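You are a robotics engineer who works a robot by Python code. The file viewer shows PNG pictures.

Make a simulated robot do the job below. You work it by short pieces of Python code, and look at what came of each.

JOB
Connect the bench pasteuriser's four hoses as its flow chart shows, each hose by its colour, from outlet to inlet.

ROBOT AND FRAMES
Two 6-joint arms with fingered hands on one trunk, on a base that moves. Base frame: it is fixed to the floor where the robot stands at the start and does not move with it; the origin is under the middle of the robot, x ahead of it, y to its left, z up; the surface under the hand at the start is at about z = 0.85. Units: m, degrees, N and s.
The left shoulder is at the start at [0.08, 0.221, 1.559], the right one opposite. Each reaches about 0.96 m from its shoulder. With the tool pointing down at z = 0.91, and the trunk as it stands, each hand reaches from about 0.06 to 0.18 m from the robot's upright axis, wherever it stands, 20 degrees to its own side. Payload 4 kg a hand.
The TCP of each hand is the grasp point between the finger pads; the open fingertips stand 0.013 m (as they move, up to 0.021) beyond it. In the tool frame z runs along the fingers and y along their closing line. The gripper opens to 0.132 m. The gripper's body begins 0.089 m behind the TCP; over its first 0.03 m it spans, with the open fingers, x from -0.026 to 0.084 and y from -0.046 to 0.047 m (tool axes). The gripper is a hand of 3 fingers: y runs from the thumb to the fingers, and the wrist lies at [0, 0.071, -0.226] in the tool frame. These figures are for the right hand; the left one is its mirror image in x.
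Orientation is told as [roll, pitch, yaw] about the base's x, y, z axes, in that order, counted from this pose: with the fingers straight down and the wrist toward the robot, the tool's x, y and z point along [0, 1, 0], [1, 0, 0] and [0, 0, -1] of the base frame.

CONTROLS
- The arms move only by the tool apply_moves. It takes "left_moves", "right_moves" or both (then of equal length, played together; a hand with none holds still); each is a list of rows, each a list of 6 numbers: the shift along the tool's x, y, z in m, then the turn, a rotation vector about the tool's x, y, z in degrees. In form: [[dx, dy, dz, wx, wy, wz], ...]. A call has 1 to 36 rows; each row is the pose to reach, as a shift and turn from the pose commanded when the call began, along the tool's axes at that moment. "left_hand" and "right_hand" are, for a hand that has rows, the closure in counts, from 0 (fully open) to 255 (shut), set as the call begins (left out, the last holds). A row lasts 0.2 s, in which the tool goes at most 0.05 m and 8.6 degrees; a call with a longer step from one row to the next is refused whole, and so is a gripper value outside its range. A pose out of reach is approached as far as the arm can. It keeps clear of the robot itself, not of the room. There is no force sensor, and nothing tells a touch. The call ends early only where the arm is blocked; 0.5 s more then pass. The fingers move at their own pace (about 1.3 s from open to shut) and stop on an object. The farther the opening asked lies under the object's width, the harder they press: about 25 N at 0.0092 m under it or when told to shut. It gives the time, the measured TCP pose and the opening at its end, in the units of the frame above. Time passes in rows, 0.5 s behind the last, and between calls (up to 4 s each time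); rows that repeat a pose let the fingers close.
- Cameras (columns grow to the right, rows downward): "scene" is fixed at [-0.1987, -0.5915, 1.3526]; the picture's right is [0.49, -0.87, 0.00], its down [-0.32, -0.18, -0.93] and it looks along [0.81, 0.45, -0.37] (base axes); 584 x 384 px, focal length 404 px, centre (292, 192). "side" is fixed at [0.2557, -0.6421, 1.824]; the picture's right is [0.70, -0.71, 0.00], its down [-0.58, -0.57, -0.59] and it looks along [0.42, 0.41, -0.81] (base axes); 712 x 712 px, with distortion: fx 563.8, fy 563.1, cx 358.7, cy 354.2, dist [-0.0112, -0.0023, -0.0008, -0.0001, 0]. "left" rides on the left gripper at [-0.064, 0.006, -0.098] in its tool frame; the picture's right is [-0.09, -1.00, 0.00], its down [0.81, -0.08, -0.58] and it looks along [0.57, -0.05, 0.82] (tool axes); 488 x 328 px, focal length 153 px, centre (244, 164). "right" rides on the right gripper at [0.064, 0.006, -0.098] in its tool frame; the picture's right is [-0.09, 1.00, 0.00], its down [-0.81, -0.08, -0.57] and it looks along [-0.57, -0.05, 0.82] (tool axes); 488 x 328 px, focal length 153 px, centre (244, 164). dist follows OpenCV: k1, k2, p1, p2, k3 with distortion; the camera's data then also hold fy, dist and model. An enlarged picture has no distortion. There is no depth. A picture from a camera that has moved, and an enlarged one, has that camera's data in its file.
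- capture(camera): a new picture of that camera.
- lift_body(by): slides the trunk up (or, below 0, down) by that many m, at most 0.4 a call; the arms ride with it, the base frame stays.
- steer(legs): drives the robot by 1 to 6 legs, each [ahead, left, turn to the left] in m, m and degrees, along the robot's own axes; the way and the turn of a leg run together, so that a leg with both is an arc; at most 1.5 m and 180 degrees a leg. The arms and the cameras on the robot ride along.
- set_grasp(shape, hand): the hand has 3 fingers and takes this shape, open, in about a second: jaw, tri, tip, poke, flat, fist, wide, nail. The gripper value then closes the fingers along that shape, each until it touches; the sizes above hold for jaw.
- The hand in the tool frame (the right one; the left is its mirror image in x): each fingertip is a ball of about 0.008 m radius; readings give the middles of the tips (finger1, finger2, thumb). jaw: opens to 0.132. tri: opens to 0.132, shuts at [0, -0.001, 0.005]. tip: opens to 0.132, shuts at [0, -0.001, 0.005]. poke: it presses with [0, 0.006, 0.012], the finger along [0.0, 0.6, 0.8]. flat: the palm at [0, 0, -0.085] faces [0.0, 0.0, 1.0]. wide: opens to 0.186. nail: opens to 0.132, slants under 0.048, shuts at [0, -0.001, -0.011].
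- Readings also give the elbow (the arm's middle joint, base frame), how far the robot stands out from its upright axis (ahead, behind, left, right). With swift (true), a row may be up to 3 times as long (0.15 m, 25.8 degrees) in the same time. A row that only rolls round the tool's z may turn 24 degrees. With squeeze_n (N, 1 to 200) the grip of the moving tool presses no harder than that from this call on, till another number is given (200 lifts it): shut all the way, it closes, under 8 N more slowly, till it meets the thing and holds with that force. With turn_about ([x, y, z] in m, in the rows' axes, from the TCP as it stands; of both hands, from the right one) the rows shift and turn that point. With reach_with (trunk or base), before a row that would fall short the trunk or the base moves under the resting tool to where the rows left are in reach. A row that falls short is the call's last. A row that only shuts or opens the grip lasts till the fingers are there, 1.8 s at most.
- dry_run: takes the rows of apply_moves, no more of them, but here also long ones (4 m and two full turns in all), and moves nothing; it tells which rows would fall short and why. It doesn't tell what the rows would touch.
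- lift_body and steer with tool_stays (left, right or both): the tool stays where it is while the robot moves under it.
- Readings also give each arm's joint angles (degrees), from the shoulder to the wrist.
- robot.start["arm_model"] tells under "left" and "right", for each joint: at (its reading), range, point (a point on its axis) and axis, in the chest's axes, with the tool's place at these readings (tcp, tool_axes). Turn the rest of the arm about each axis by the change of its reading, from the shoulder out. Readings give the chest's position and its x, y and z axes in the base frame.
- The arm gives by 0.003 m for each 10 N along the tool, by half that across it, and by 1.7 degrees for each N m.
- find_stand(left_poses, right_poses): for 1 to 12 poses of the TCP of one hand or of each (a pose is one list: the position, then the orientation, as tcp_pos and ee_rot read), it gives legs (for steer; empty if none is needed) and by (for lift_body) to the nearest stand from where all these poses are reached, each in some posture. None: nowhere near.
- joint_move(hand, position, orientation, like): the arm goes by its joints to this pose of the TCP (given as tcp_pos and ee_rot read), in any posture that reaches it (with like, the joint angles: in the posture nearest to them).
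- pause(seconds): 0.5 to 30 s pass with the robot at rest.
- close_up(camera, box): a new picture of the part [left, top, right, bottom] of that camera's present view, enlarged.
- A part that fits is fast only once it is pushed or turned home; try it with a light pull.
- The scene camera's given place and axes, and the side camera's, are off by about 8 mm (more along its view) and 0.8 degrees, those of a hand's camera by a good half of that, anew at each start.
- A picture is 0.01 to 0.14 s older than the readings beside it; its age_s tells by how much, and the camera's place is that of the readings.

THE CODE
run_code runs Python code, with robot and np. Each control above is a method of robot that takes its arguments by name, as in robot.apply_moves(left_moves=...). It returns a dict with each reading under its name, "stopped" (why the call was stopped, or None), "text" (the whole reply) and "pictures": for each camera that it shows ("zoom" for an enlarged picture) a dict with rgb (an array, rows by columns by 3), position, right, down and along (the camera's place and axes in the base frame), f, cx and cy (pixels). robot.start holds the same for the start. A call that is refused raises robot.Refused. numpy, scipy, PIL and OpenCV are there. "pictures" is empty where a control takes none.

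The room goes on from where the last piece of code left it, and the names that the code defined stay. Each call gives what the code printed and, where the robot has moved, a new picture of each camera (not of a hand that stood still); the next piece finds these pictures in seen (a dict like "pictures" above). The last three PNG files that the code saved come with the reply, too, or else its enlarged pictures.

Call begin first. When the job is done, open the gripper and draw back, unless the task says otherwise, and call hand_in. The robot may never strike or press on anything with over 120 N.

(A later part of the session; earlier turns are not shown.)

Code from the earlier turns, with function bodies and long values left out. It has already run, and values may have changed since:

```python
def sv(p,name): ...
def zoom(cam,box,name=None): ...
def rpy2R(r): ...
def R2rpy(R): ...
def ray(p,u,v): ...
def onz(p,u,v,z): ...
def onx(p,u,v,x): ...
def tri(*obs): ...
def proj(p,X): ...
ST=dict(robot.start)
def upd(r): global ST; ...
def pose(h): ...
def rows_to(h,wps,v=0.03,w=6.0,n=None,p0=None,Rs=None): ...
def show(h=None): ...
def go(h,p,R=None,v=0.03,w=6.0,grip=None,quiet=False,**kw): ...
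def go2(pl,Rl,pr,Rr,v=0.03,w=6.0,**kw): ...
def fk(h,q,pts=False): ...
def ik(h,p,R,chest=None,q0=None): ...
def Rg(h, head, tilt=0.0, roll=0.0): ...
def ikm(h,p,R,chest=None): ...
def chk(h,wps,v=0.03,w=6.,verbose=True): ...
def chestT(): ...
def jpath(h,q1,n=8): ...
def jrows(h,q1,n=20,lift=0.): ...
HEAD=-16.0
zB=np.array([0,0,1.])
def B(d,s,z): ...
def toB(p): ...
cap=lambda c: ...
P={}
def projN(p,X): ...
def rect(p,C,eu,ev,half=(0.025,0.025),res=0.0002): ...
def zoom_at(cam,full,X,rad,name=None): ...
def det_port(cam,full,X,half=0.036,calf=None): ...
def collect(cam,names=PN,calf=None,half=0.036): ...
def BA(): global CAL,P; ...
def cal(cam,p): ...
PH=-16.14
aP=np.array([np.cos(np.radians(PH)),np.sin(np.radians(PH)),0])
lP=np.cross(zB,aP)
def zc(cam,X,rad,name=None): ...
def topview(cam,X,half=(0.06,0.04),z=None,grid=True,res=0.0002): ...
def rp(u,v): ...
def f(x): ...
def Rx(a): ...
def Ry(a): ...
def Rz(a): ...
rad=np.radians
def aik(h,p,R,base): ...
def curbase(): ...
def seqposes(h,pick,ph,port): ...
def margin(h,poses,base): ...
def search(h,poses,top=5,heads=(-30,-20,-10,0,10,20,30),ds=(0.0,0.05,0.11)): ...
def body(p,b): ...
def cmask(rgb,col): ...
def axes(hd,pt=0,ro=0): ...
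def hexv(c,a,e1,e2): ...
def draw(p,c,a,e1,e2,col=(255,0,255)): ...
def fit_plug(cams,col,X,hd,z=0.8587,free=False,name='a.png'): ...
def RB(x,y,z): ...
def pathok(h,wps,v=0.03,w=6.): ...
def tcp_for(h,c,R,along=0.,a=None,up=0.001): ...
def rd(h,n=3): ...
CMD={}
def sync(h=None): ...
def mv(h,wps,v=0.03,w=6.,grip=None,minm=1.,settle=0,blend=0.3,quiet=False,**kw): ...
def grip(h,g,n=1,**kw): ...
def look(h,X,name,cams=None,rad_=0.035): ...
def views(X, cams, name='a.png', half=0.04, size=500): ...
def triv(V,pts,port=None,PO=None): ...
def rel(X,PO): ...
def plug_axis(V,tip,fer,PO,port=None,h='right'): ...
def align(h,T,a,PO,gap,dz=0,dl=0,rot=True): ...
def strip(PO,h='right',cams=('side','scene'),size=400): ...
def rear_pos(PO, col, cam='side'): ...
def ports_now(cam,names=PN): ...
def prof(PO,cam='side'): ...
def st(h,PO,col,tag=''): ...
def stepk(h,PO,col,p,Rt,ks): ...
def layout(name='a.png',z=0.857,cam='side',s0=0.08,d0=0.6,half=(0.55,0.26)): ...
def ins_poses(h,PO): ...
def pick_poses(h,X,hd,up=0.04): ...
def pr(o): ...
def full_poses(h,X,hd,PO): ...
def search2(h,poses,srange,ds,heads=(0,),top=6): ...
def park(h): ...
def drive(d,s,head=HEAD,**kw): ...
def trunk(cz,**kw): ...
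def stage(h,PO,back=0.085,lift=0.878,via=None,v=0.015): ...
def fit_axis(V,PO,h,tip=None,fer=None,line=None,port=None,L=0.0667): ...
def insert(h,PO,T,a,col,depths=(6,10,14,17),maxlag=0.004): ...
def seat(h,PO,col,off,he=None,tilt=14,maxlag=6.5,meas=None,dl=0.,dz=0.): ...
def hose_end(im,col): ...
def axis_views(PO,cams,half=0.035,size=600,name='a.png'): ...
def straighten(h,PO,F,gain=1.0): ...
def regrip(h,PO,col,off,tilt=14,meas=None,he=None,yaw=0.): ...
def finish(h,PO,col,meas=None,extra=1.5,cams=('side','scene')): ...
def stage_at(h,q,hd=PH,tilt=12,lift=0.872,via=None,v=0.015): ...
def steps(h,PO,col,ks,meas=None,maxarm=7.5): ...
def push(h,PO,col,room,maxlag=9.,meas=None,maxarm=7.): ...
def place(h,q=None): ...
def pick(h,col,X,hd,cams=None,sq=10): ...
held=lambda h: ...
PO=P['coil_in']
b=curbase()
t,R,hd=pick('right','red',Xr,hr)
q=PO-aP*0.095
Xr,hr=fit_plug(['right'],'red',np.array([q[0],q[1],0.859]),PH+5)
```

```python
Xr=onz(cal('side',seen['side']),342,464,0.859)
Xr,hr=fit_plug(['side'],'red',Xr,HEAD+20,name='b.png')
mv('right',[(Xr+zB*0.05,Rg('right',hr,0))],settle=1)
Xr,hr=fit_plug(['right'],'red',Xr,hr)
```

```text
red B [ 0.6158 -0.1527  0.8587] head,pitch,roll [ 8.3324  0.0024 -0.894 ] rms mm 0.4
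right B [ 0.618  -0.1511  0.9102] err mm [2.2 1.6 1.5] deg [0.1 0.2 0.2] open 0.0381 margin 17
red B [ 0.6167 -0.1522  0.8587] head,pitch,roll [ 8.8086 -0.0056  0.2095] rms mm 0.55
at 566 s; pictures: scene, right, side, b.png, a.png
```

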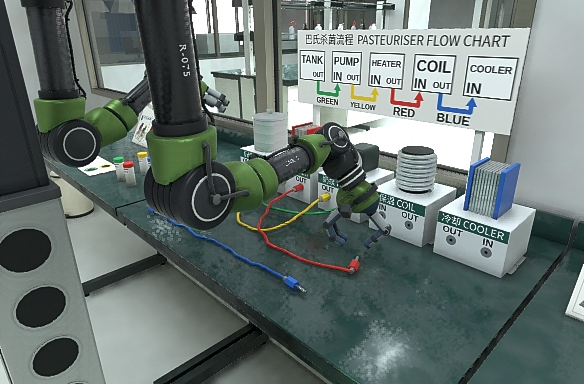

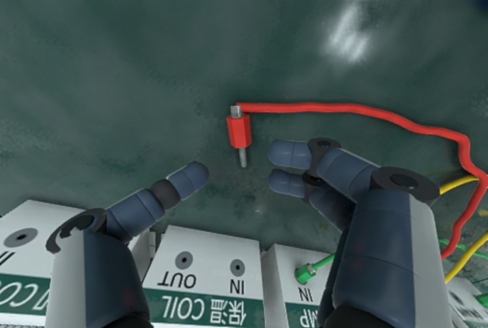

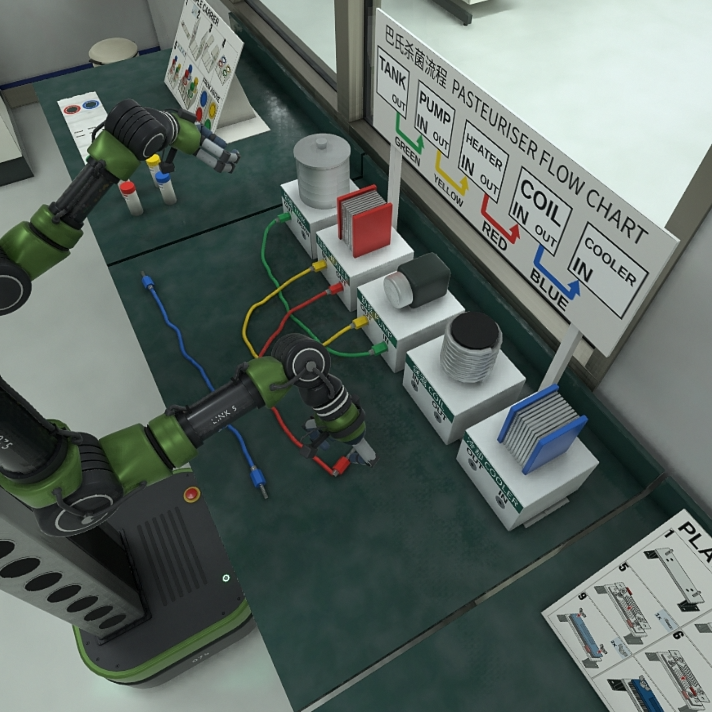

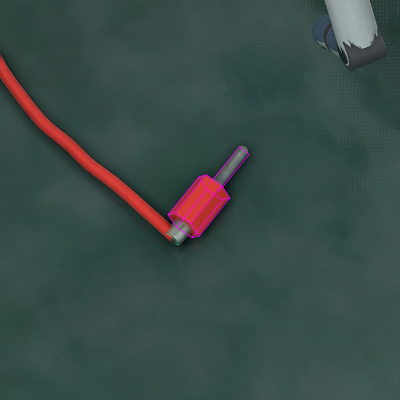

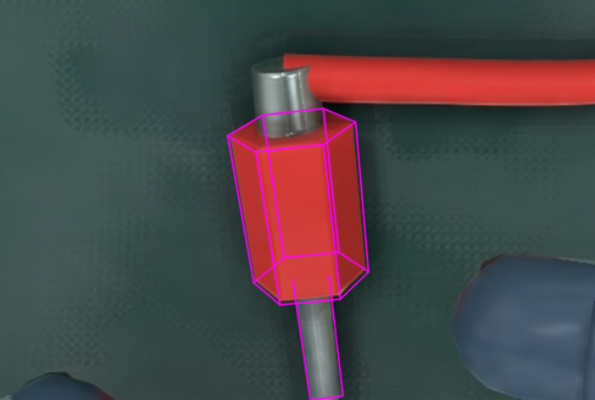

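```python
R=Rg('right',hr-25,0);t=np.array([Xr[0],Xr[1],0.8495])
mv('right',[(t+zB*0.03,R)],grip=178,settle=1)
mv('right',[(t,R)],v=0.008,settle=1,blend=0)
grip('right',255,1,squeeze_n=4);upd(robot.pause(seconds=1.0))
_=look('right',Xr,'b.png',['right','side'])
grip('right',185,2)
mv('right',[(t+zB*0.035,R)],v=0.012,settle=1)
Xr,hr=fit_plug(['right'],'red',Xr,hr-25)
```

```text
right B [ 0.6159 -0.1524  0.8785] err mm [-0.8 -0.2 -1. ] deg [-0.3 -0.1 -0.1] open 0.0389 margin 21
right B [ 0.6166 -0.1523  0.8488] err mm [-0.1 -0.  -0.7] deg [-0.3 -0.1 -0.1] open 0.0389 margin 22
grip 255 0.0154 [[0.0116, 0.0146, -0.011], [-0.0118, 0.0161, -0.0114], [0.0002, -0.0175, -0.012]]
grip 185 0.0354 [[0.0122, 0.0256, -0.0111], [-0.0123, 0.0254, -0.0096], [-0.0004, -0.0269, -0.0112]]
right B [ 0.6173 -0.1512  0.8845] err mm [ 0.6  1.  -0. ] deg [-0.3 -0.1 -0.1] open 0.0358 margin 20
red B [ 0.6127 -0.1534  0.8587] head,pitch,roll [ 3.5686 -0.0031  0.7676] rms mm 0.49
at 574 s; pictures: scene, right, side, b.png, a.png
```

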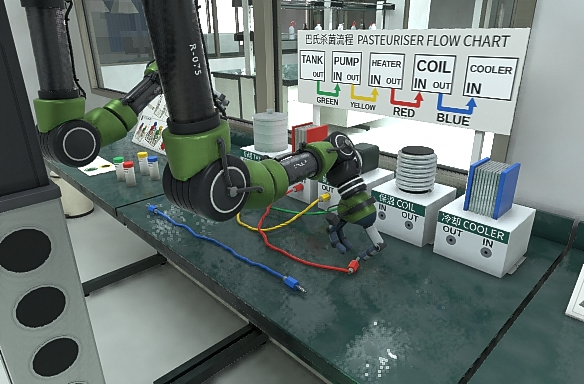

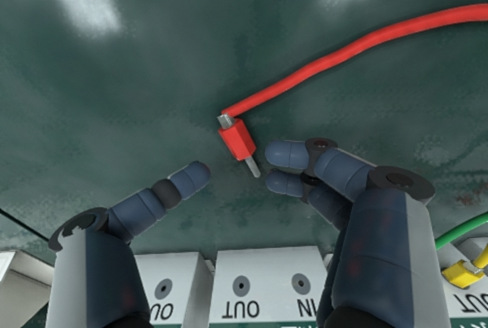

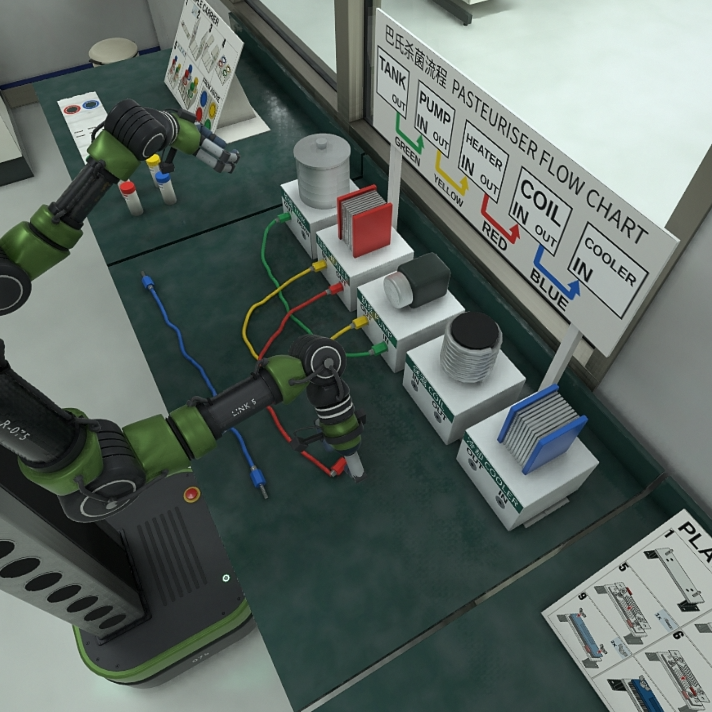

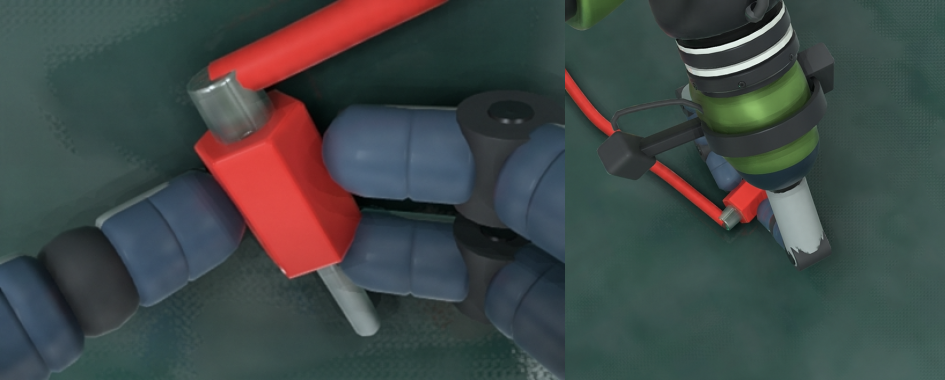

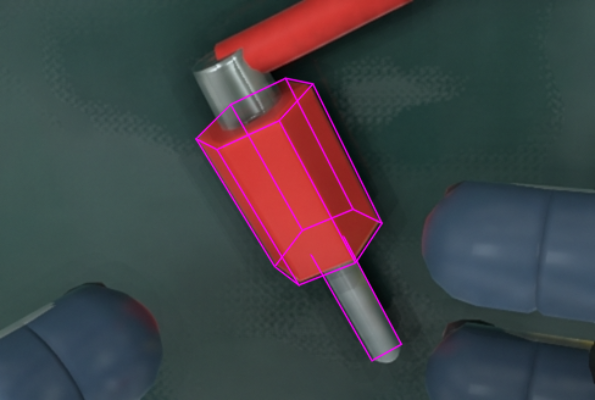

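```python
av=np.array([np.cos(rad(hr)),np.sin(rad(hr)),0]);lv=np.cross(zB,av)
R=Rg('right',hr-35,0)
f_t=np.array([-0.012,0.026,-0.0112])   # front finger in the tool frame
def tcp_from_finger(pt): q=pt-R@f_t;q[2]=0.8495;return q
s0=tcp_from_finger(Xr+av*0.034+lv*0.018)
print('rear finger',rel(s0+R@[0.012,0.026,0],Xr),'along/left',(s0+R@[0.012,0.026,0]-Xr)@av,(s0+R@[0.012,0.026,0]-Xr)@lv,'thumb',(s0+R@[0,-0.027,0]-Xr)@av,(s0+R@[0,-0.027,0]-Xr)@lv)
mv('right',[(s0+zB*0.03,R)],grip=182,settle=1)
mv('right',[(s0,R)],v=0.008,settle=1,blend=0)
a2=Rz(rad(-28))@av;piv=Xr-av*0.02
s1=tcp_from_finger(piv+a2*0.054+np.cross(zB,a2)*0.0115)
mv('right',[(s1,R)],v=0.004,settle=1,blend=0)
_=look('right',Xr,'b.png',['right','side'],0.05)
mv('right',[(s1+lv*0.003+zB*0.04,R),(np.array([Xr[0],Xr[1],0.895]),Rg('right',hr-25,0))],v=0.012,settle=1)
Xr,hr=fit_plug(['right'],'red',piv+a2*0.02,hr-25)
```

```text
rear finger [ 2.7877 34.7411 -9.1998] along/left 0.014340350937064197 0.03176583447242513 thumb -0.006229375658073304 -0.018532141111103958
right B [ 0.6198 -0.1473  0.8788] err mm [-0.4 -0.3 -0.7] deg [-0.1 -0.2  0. ] open 0.0371 margin 12
right B [ 0.6217 -0.147   0.8507] err mm [ 1.5 -0.1  1.2] deg [-0.1 -0.1  0. ] open 0.0369 margin 13
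right B [ 0.6299 -0.1788  0.8483] err mm [-0.6 -0.3 -1.2] deg [-0.  -0.1  0. ] open 0.0369 margin 16
right B [ 0.6132 -0.155   0.8945] err mm [ 0.5 -1.6 -0.5] deg [-0.1  0.2 -0.3] open 0.0369 margin 13
red B [ 0.6113 -0.1652  0.8587] head,pitch,roll [-27.4167  -0.005    0.211 ] rms mm 0.42
at 580 s; pictures: scene, right, side, b.png, a.png
```

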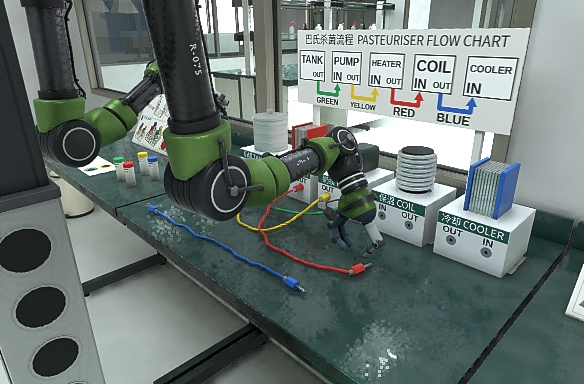

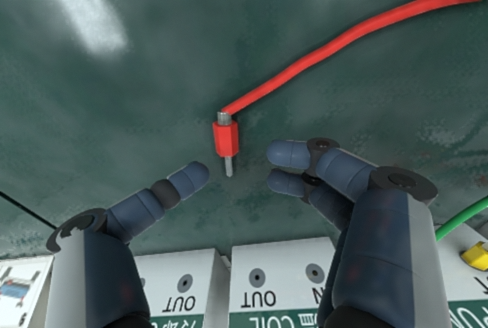

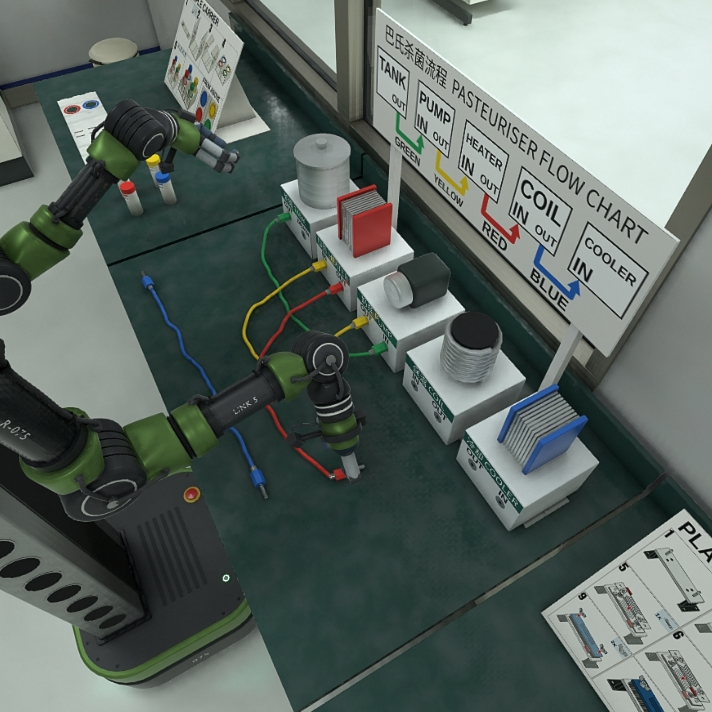

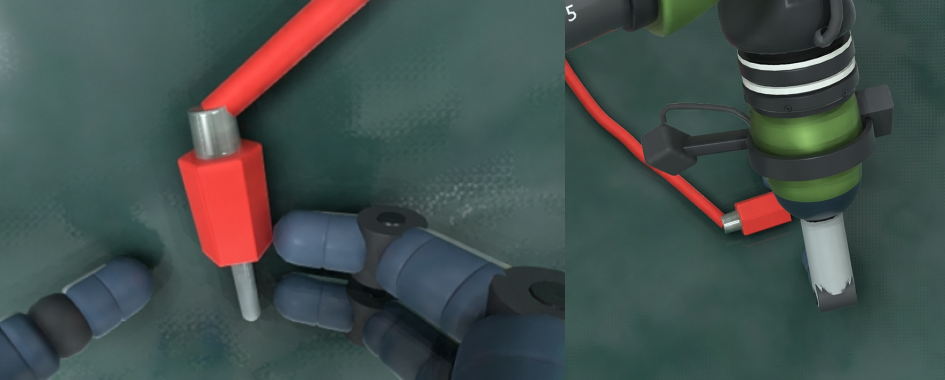

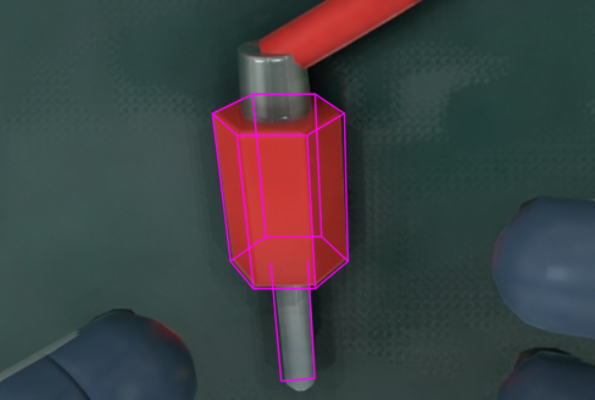

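```python
def pick(h,col,X,hd,sq=12):
    R=Rg(h,hd,0);mv(h,[(np.array([X[0],X[1],0.88]),R)],v=0.03,grip=188,settle=2)
    X,hd=fit_plug([h],col,X,hd,name=None)
    R=Rg(h,hd,0);t=CMD[h][0]+(X-pose(h)[0]);t[2]=0.852
    mv(h,[(t+zB*0.008,R),(t,R)],v=0.008,settle=1,blend=0)
    for it in range(2):
        X2,hd2=fit_plug([h],col,X,hd,name='b.png');d=X2-pose(h)[0];d[2]=0;dt=pose(h)[1].T@d;print('off in tool',(dt*1000).round(1))
        if abs(dt[0])<0.0008 and abs(dt[1])<0.0015: break
        t=t+d;mv(h,[(t,R)],v=0.003,settle=1,blend=0,quiet=True)
    t=t.copy();t[2]=0.8465;mv(h,[(t,R)],v=0.004,settle=1,blend=0)
    grip(h,255,1,squeeze_n=5);upd(robot.pause(seconds=0.5))
    mv(h,[(t+zB*0.012,R)],v=0.006,settle=0)
    grip(h,255,1,squeeze_n=sq);upd(robot.pause(seconds=1.5));print(ST[h+'_opening'],ST[h+'_fingertips'])
    _=look(h,X+zB*0.012,'a.png',[h,'side'])
    return t,R,hd
t,R,hd=pick('right','red',Xr,hr)
```

```text
right B [ 0.6104 -0.1648  0.8812] err mm [-0.9  0.4  1.2] deg [0.  0.1 0.4] open 0.0349 margin 15
red B [ 0.6118 -0.1671  0.8587] head,pitch,roll [-27.0527  -0.0081  -0.0109] rms mm 0.46
right B [ 0.6125 -0.1679  0.8522] err mm [ 0.  -0.5  0.2] deg [-0.1  0.1 -0. ] open 0.0349 margin 16
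red B [ 0.6099 -0.1666  0.8587] head,pitch,roll [-27.5745  -0.0201   0.0244] rms mm 0.87
off in tool [2.8 0.8 0. ]
red B [ 0.6113 -0.1667  0.8587] head,pitch,roll [-27.5238  -0.0202   0.0107] rms mm 0.58
off in tool [-0.1 -0.6  0. ]
right B [ 0.6097 -0.1671  0.848 ] err mm [-0.2 -1.1  1.5] deg [-0.2  0.1 -0. ] open 0.0348 margin 20
grip 255 0.0188 [[0.0124, 0.0162, -0.0106], [-0.012, 0.0159, -0.0108], [0.0003, -0.0177, -0.0123]]
right B [ 0.6101 -0.1652  0.8586] err mm [0.2 0.8 0.1] deg [-0.  -0.2 -0.1] open 0.0182 margin 18
grip 255 0.0171 [[0.0121, 0.0149, -0.0123], [-0.0127, 0.0149, -0.0108], [-0.0004, -0.0176, -0.0129]]
0.017 [[0.0121, 0.0149, -0.0123], [-0.0127, 0.0149, -0.0108], [-0.0004, -0.0176, -0.0129]]
at 589 s; pictures: scene, right, side, b.png, a.png
```

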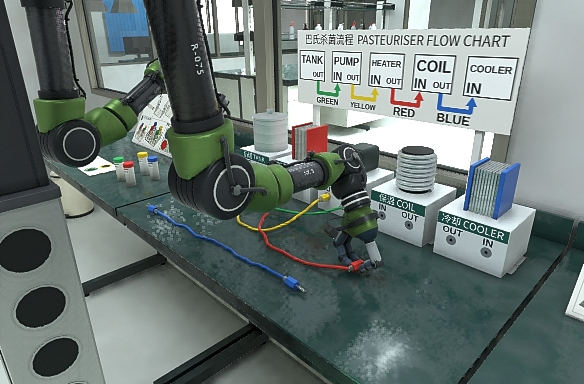

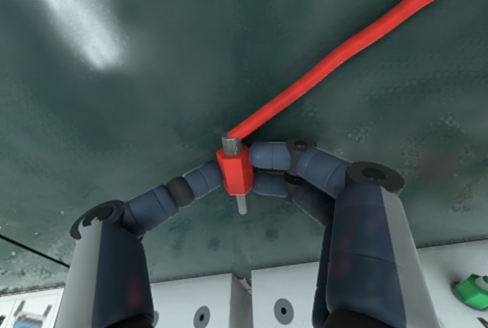

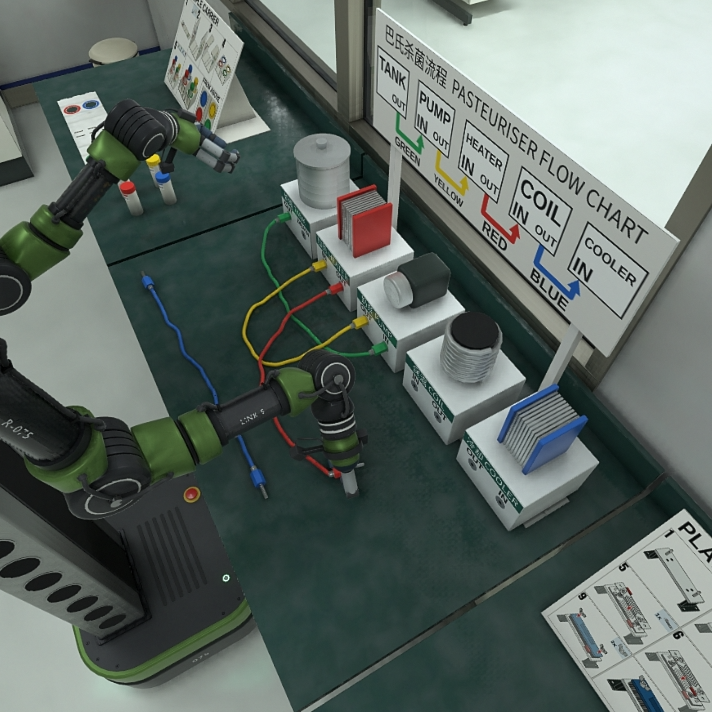

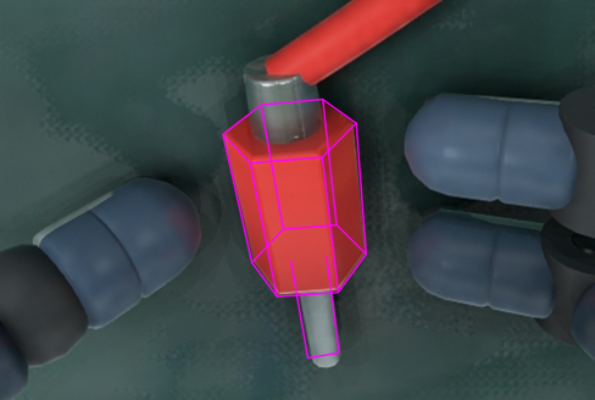

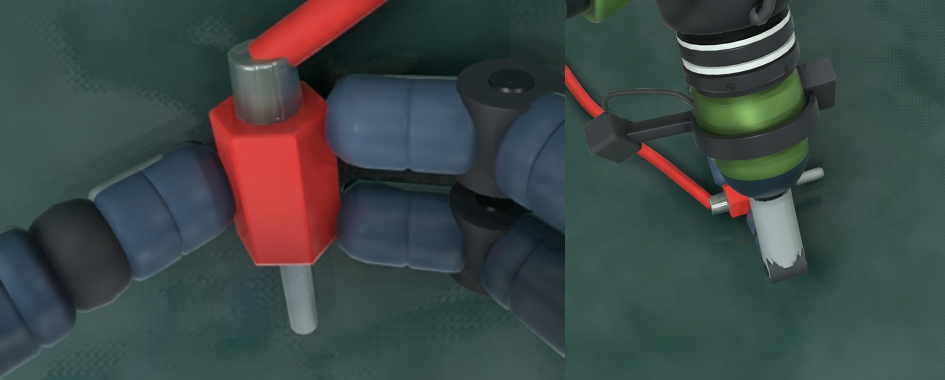

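```python
import inspect
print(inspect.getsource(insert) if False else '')
PO=P['coil_in']
R0_=Rg('right',PH,0)
print(toB(t),hd)
mv('right',[(t+zB*0.022,R),(B(0.71,-0.095,0.885),R0_),(PO-aP*0.064-zB*0.012,R0_)],v=0.015,w=5,settle=1)
print(held('right'))
V=views(PO-aP*0.045,['right','side','scene'],half=0.055,size=600)
```

```text
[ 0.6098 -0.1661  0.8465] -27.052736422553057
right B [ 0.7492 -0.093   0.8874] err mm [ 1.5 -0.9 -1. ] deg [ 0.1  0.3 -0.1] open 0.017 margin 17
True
at 592 s; pictures: scene, right, side, a.png
```

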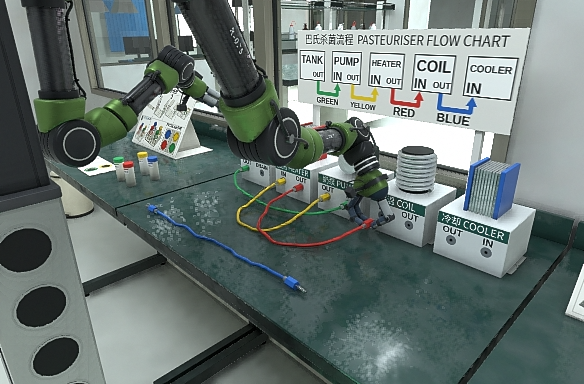

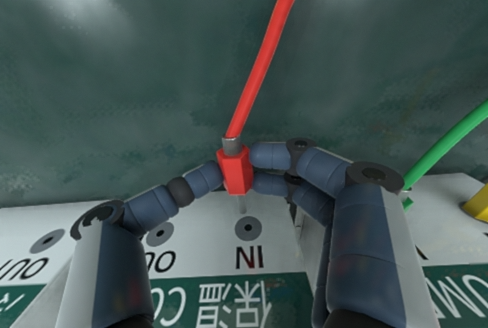

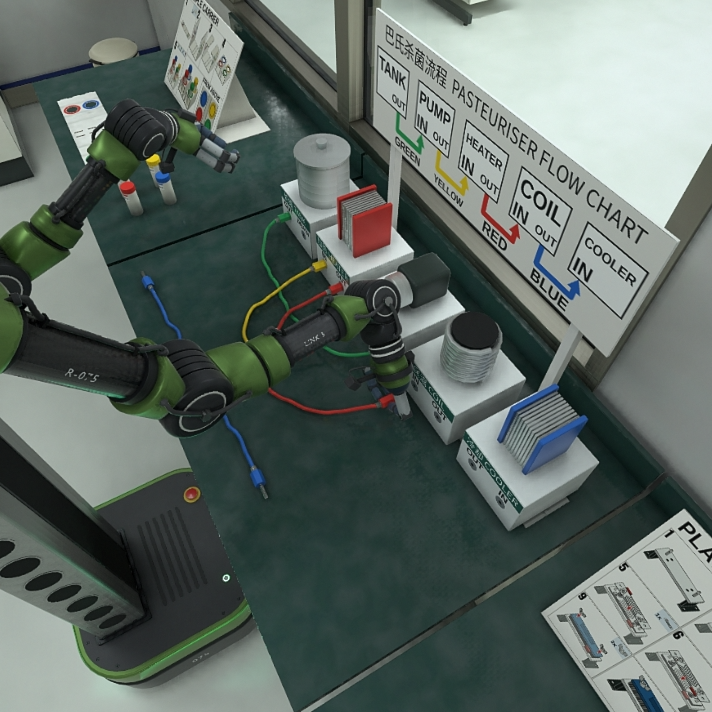

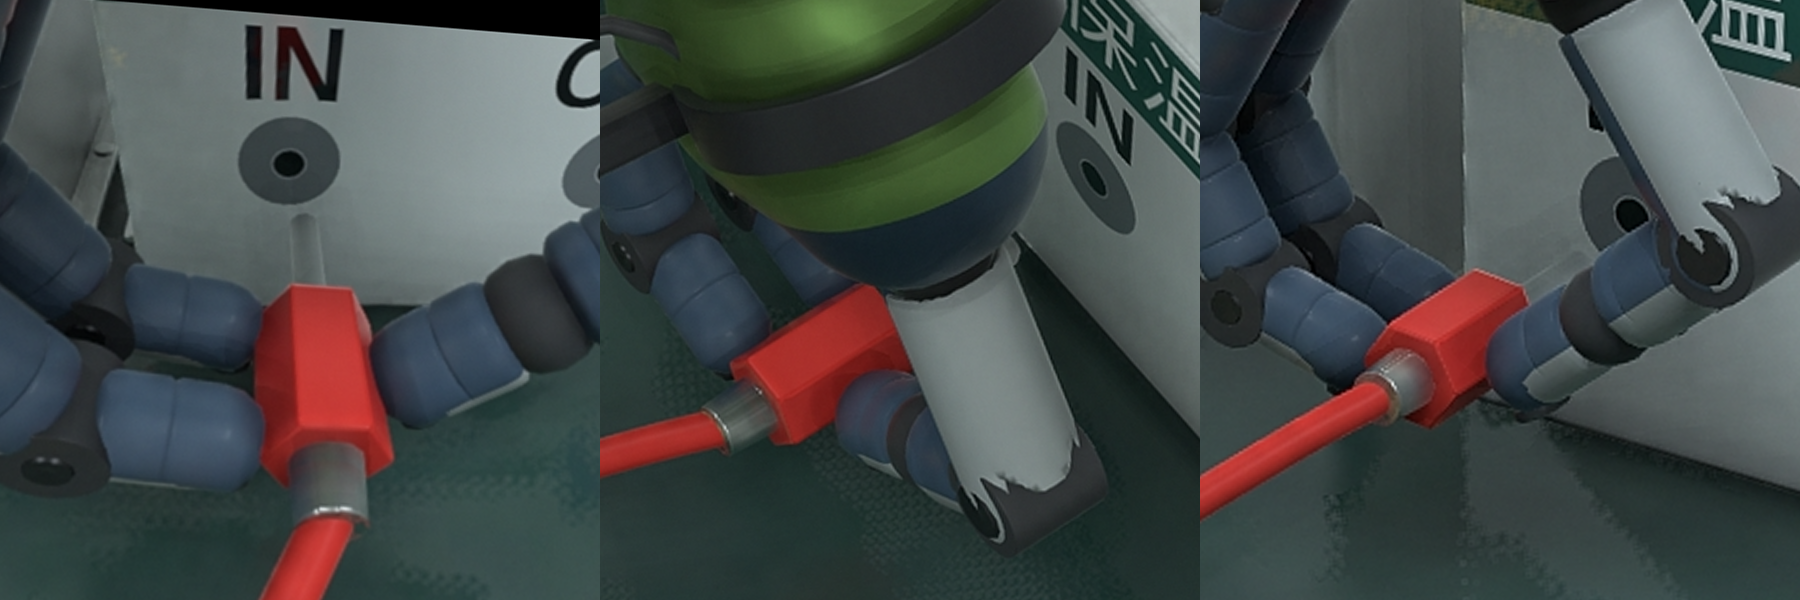

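```python
T,a=fit_axis(V,PO,'right',tip=[(304,217),None,(388,259)],fer=[(331,521),(116,431),(185,398)],port=[(289,163),(496,178),(431,213)])
pt,Rt=align('right',T,a,PO,0.005); mv('right',[(pt-aP*0.005,Rt),(pt,Rt)],v=0.005,w=3,settle=1,blend=0)
V=views(PO-aP*0.035,['right','side','scene'],half=0.045,size=650)
```

```text
tip [-19.4  -2.7  -1.3] yaw,pitch [-0.4  1.1] dL 0.3 res 1.62 tool [-0.043  -0.0017 -0.0119] [-0.9997 -0.0056 -0.025 ]
right B [ 0.7627 -0.0905  0.8896] err mm [ 0.4 -0.5 -0.6] deg [ 0.1 -0.2  0.2] open 0.0172 margin 23
at 593 s; pictures: scene, right, side, a.png
```

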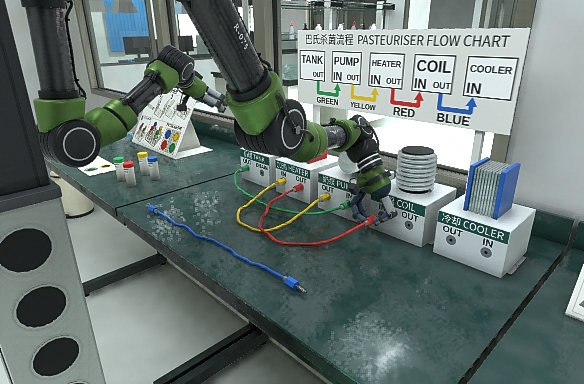

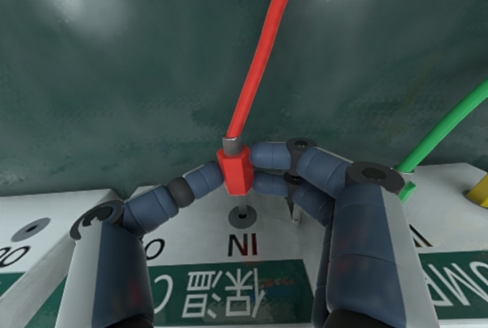

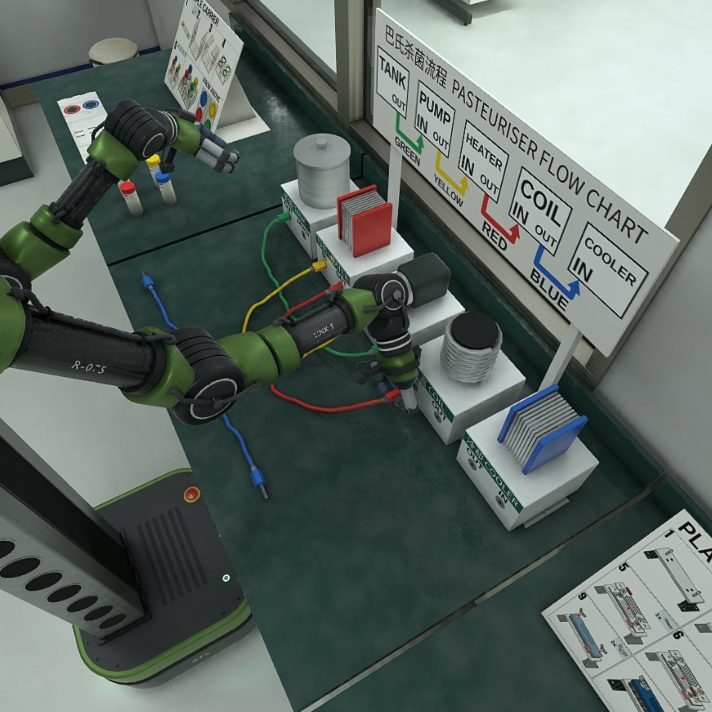

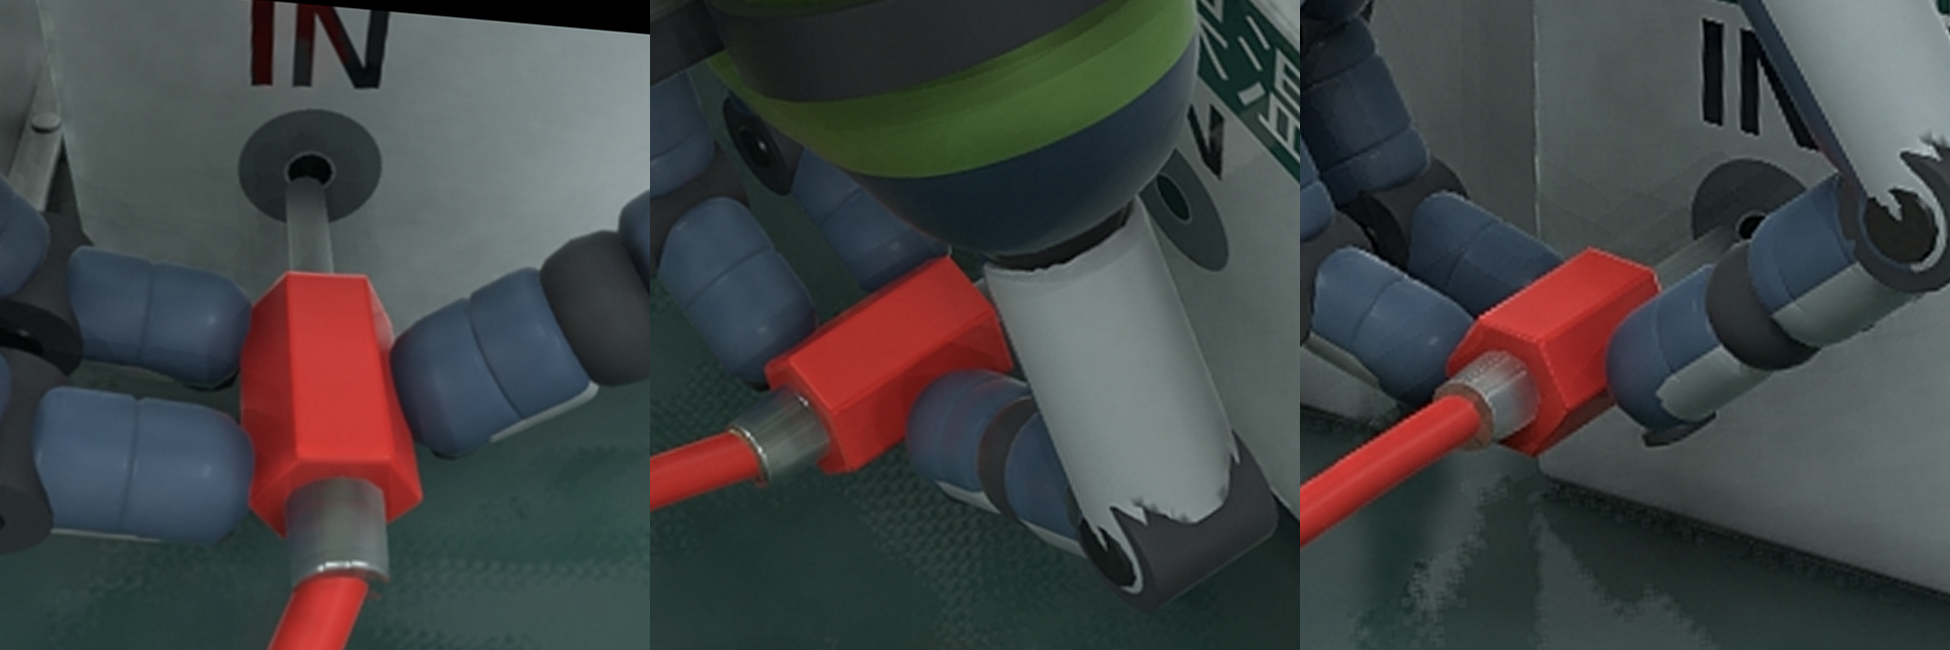

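```python
T,a=fit_axis(V,PO,'right',tip=[(307,187),None,(428,241)],fer=[(339,580),(96,457),(168,416)],line=[[(310,268)],None,None],port=[(310,168),(521,196),(452,227)])
print(hose_end(prof(PO),'red'))
```

```text
tip [-4.9  0.9 -0.4] yaw,pitch [0.1 0.3] dL 0.1 res 1.17 tool [-0.0438 -0.0011 -0.0111] [-0.9997 -0.0079 -0.0219]
(np.float64(-71.9), np.float64(-2.7))
at 593 s; pictures: 1669_zoom.png
```

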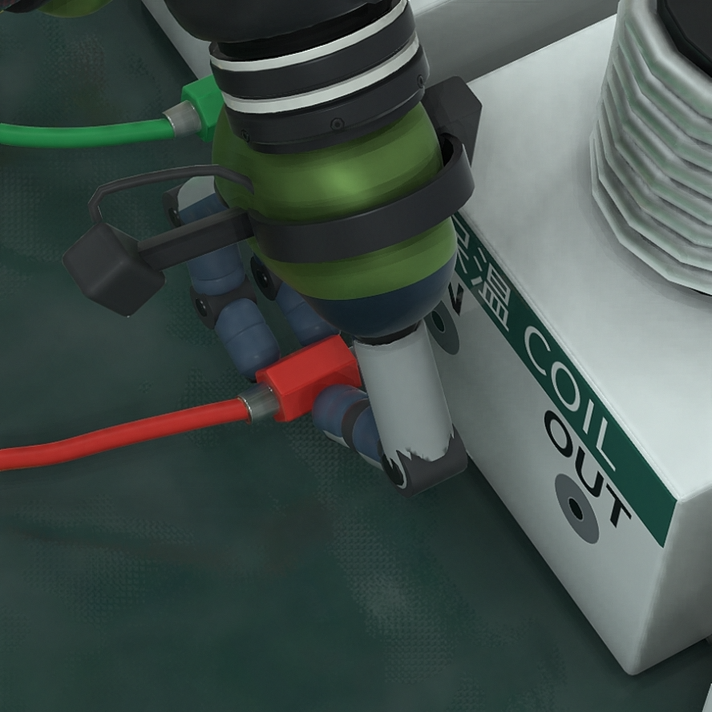

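```python
T=T-lP*0.0003
insert('right',PO,T,a,'red',depths=(6,10,13,16))
```

```text
depth 6 lag [ 0.4 -0.   1.1] hose end (np.float64(-60.6), np.float64(-1.8))
depth 10 lag [0.6 0.8 0.8] hose end (np.float64(-57.9), np.float64(-2.1))
depth 13 lag [ 1.   1.7 -0.2] hose end (np.float64(-56.5), np.float64(-2.2))
depth 16 lag [ 0.7 -0.1  1.7] hose end (np.float64(-53.0), np.float64(-1.6))
at 598 s; pictures: scene, right, side, a.png
```

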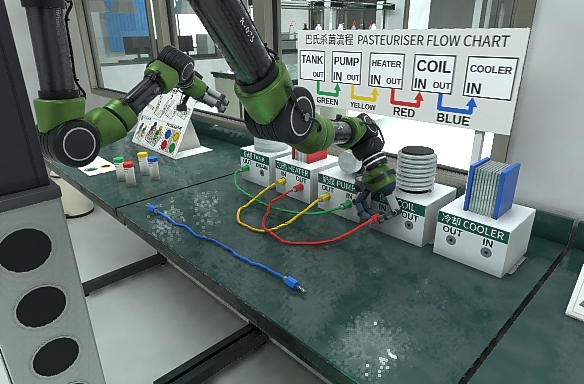

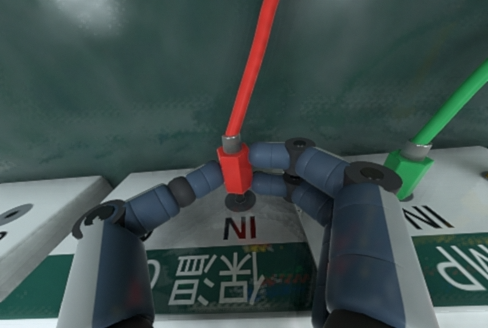

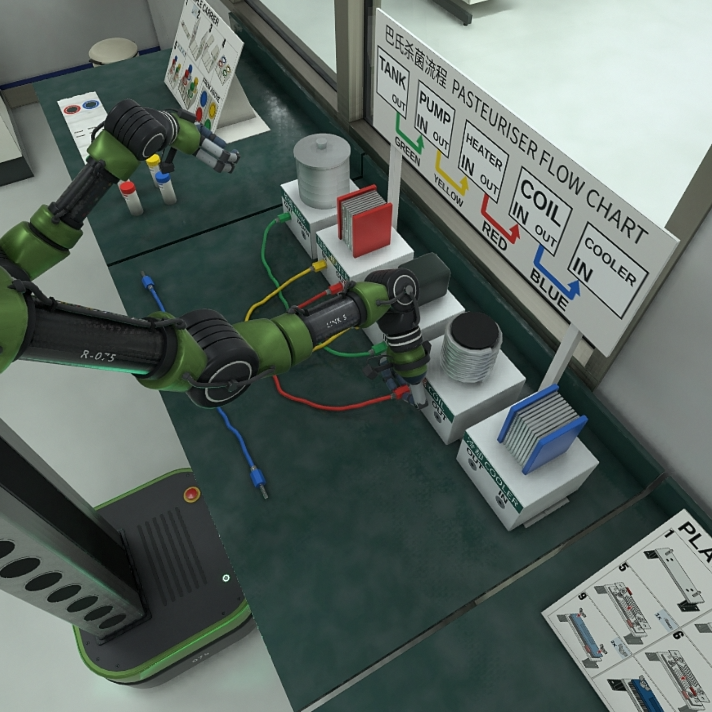

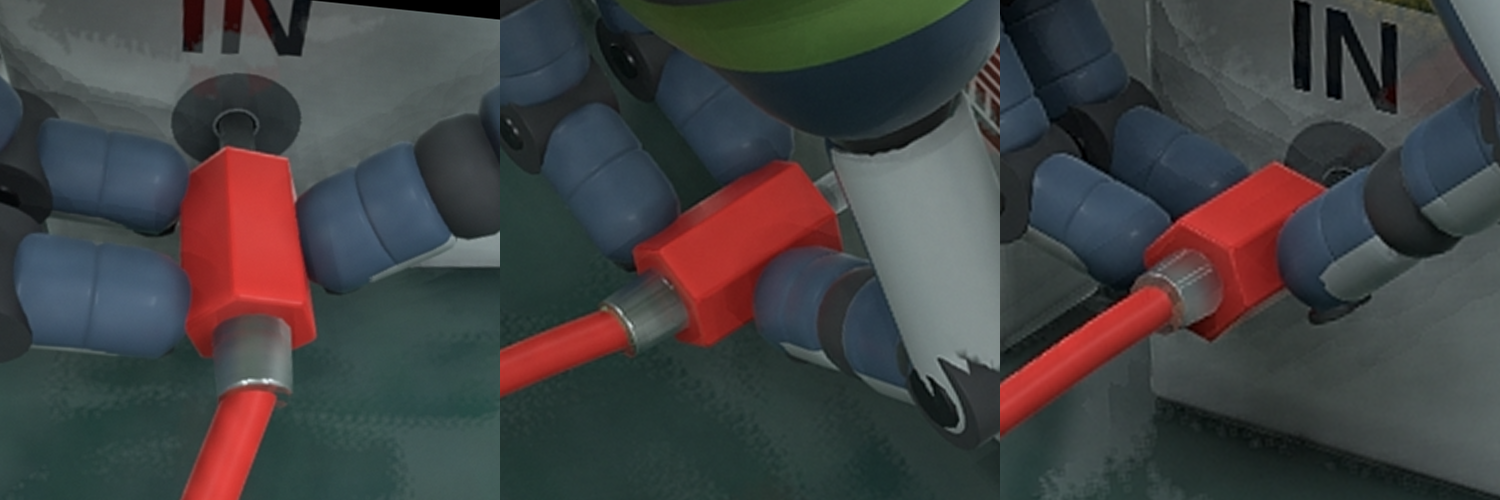

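```python
print((pose('right')[0]-PO)@aP*1000,(CMD['right'][0]-PO)@aP*1000)
steps('right',PO,'red',[1.5,3,4.5,6],maxarm=5)
print((pose('right')[0]-PO)@aP*1000)
V=axis_views(PO,['right','side','scene'])
```

```text
-28.35593703194822 -28.437008671487337
1.5 (np.float64(-51.9), np.float64(-1.5)) [ 2.   0.5 -0.2] 0.0159
3 (np.float64(-50.7), np.float64(-1.6)) [1.3 0.  0.8] 0.0159
4.5 (np.float64(-49.4), np.float64(-1.6)) [ 1.7 -0.5  0.4] 0.0159
6 (np.float64(-48.5), np.float64(-1.3)) [ 1.4 -1.1  1.2] 0.0159
-23.823577763588336
at 600 s; pictures: scene, right, side, a.png
```

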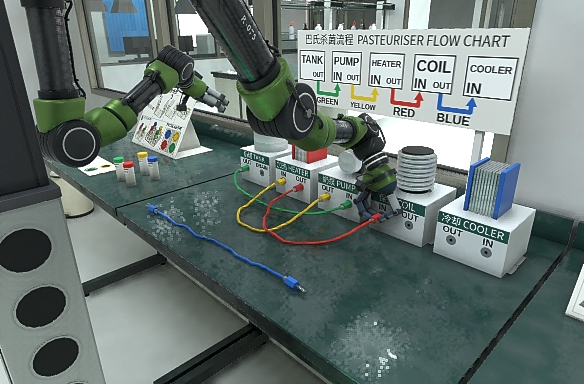

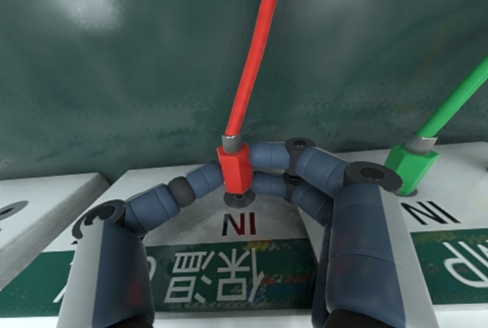

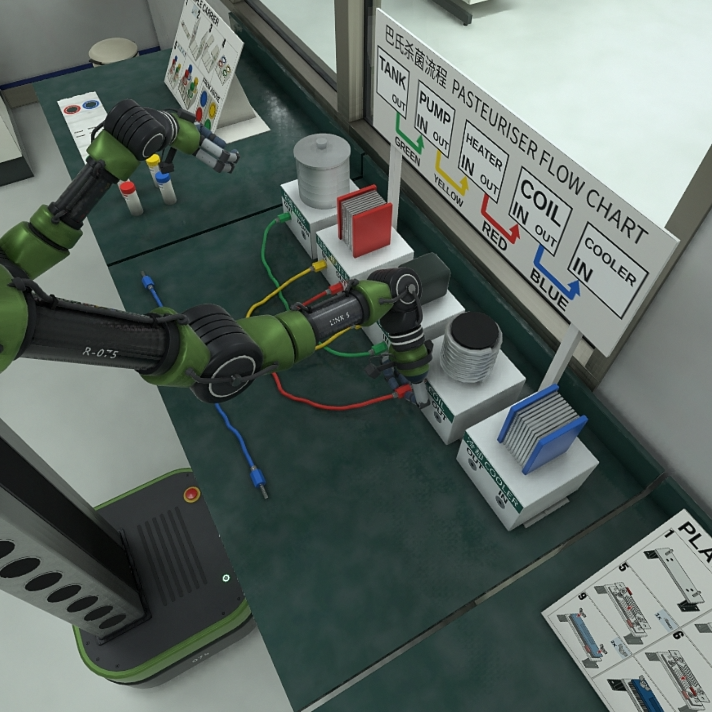

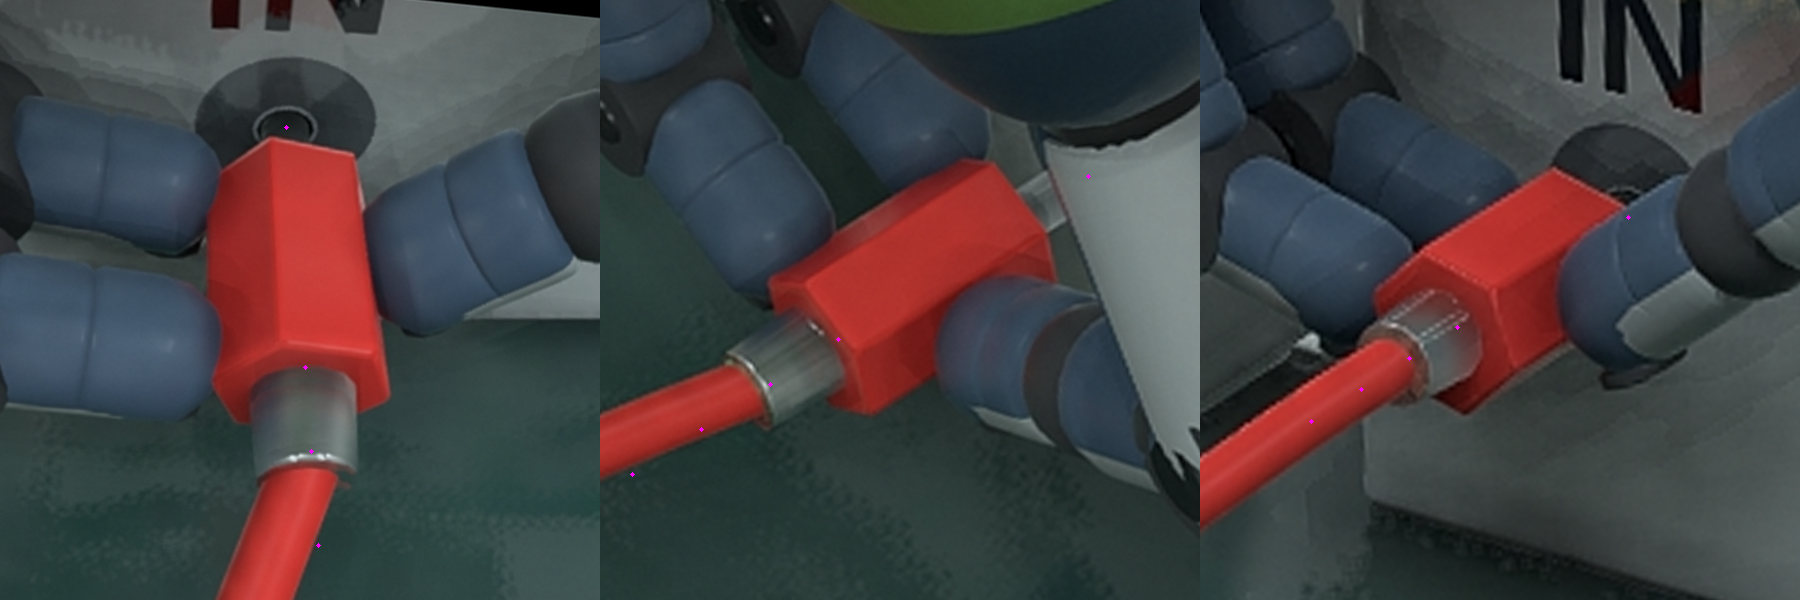

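```python
room=regrip('right',PO,'red',-4,tilt=7);print('room',room)
e=hose_end(prof(PO),'red')
if e and e[0]>-53: he=push('right',PO,'red',room)
V=axis_views(PO,['right','side','scene'])
```

```text
grip 203 0.0263 [[0.012, 0.0211, -0.0105], [-0.0121, 0.0212, -0.0113], [0.0002, -0.0218, -0.0116]]
right B [ 0.7842 -0.0916  0.8886] err mm [0.7 0.6 0.1] deg [0.  0.1 0.1] open 0.0269 margin 29
grip 255 0.0152 [[0.0123, 0.0137, -0.0106], [-0.0124, 0.0152, -0.0108], [-0.0003, -0.015, -0.0132]]
he -48.5 now (np.float64(-48.3), np.float64(-0.6))
room 9.2
start -48.3 lag0 -0.6
1.5 hose end -48.4 -0.6 lag 1.6 arm [ 0.9 -0.8  0.2] 0.0152
3.0 hose end -48.2 -0.4 lag 2.9 arm [ 2.2 -0.7  0.2] 0.0152
4.5 hose end -48.4 -0.6 lag 4.6 arm [ 3.5 -0.7  0.4] 0.0151
6.0 hose end -47.7 -0.3 lag 5.4 arm [4.4 0.6 1. ] 0.0151
7.5 hose end -47.3 -0.6 lag 6.5 arm [ 4.4  0.3 -0.2] 0.015
8.3 hose end -46.6 -0.2 lag 6.6 arm [ 4.3 -0.5  0.7] 0.015
9.1 hose end -44.2 -0.5 lag 5.0 arm [3.1 0.6 0.6] 0.015
10.6 hose end -43.9 -0.5 lag 6.2 arm [4.4 0.6 0.4] 0.015
11.4 hose end -43.5 -0.2 lag 6.6 arm [4.9 0.9 0.4] 0.0148
12.2 hose end -43.1 -0.0 lag 7.0 arm [5.8 0.9 2.3] 0.0143
13.0 hose end -42.5 -0.2 lag 7.2 arm [ 6.6 -0.5  0.7] 0.0144
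13.8 hose end -41.9 -0.0 lag 7.4 arm [ 6.9 -0.5  0.6] 0.0144
14.6 hose end -40.2 -0.0 lag 6.5 arm [ 6.1 -0.4  1.9] 0.0142
15.4 hose end -39.8 0.1 lag 6.9 arm [ 6.6 -0.4  1.7] 0.0142
16.2 hose end -39.2 -0.1 lag 7.1 arm [6.  0.8 1.3] 0.0142
at 614 s; pictures: scene, right, side, a.png
```

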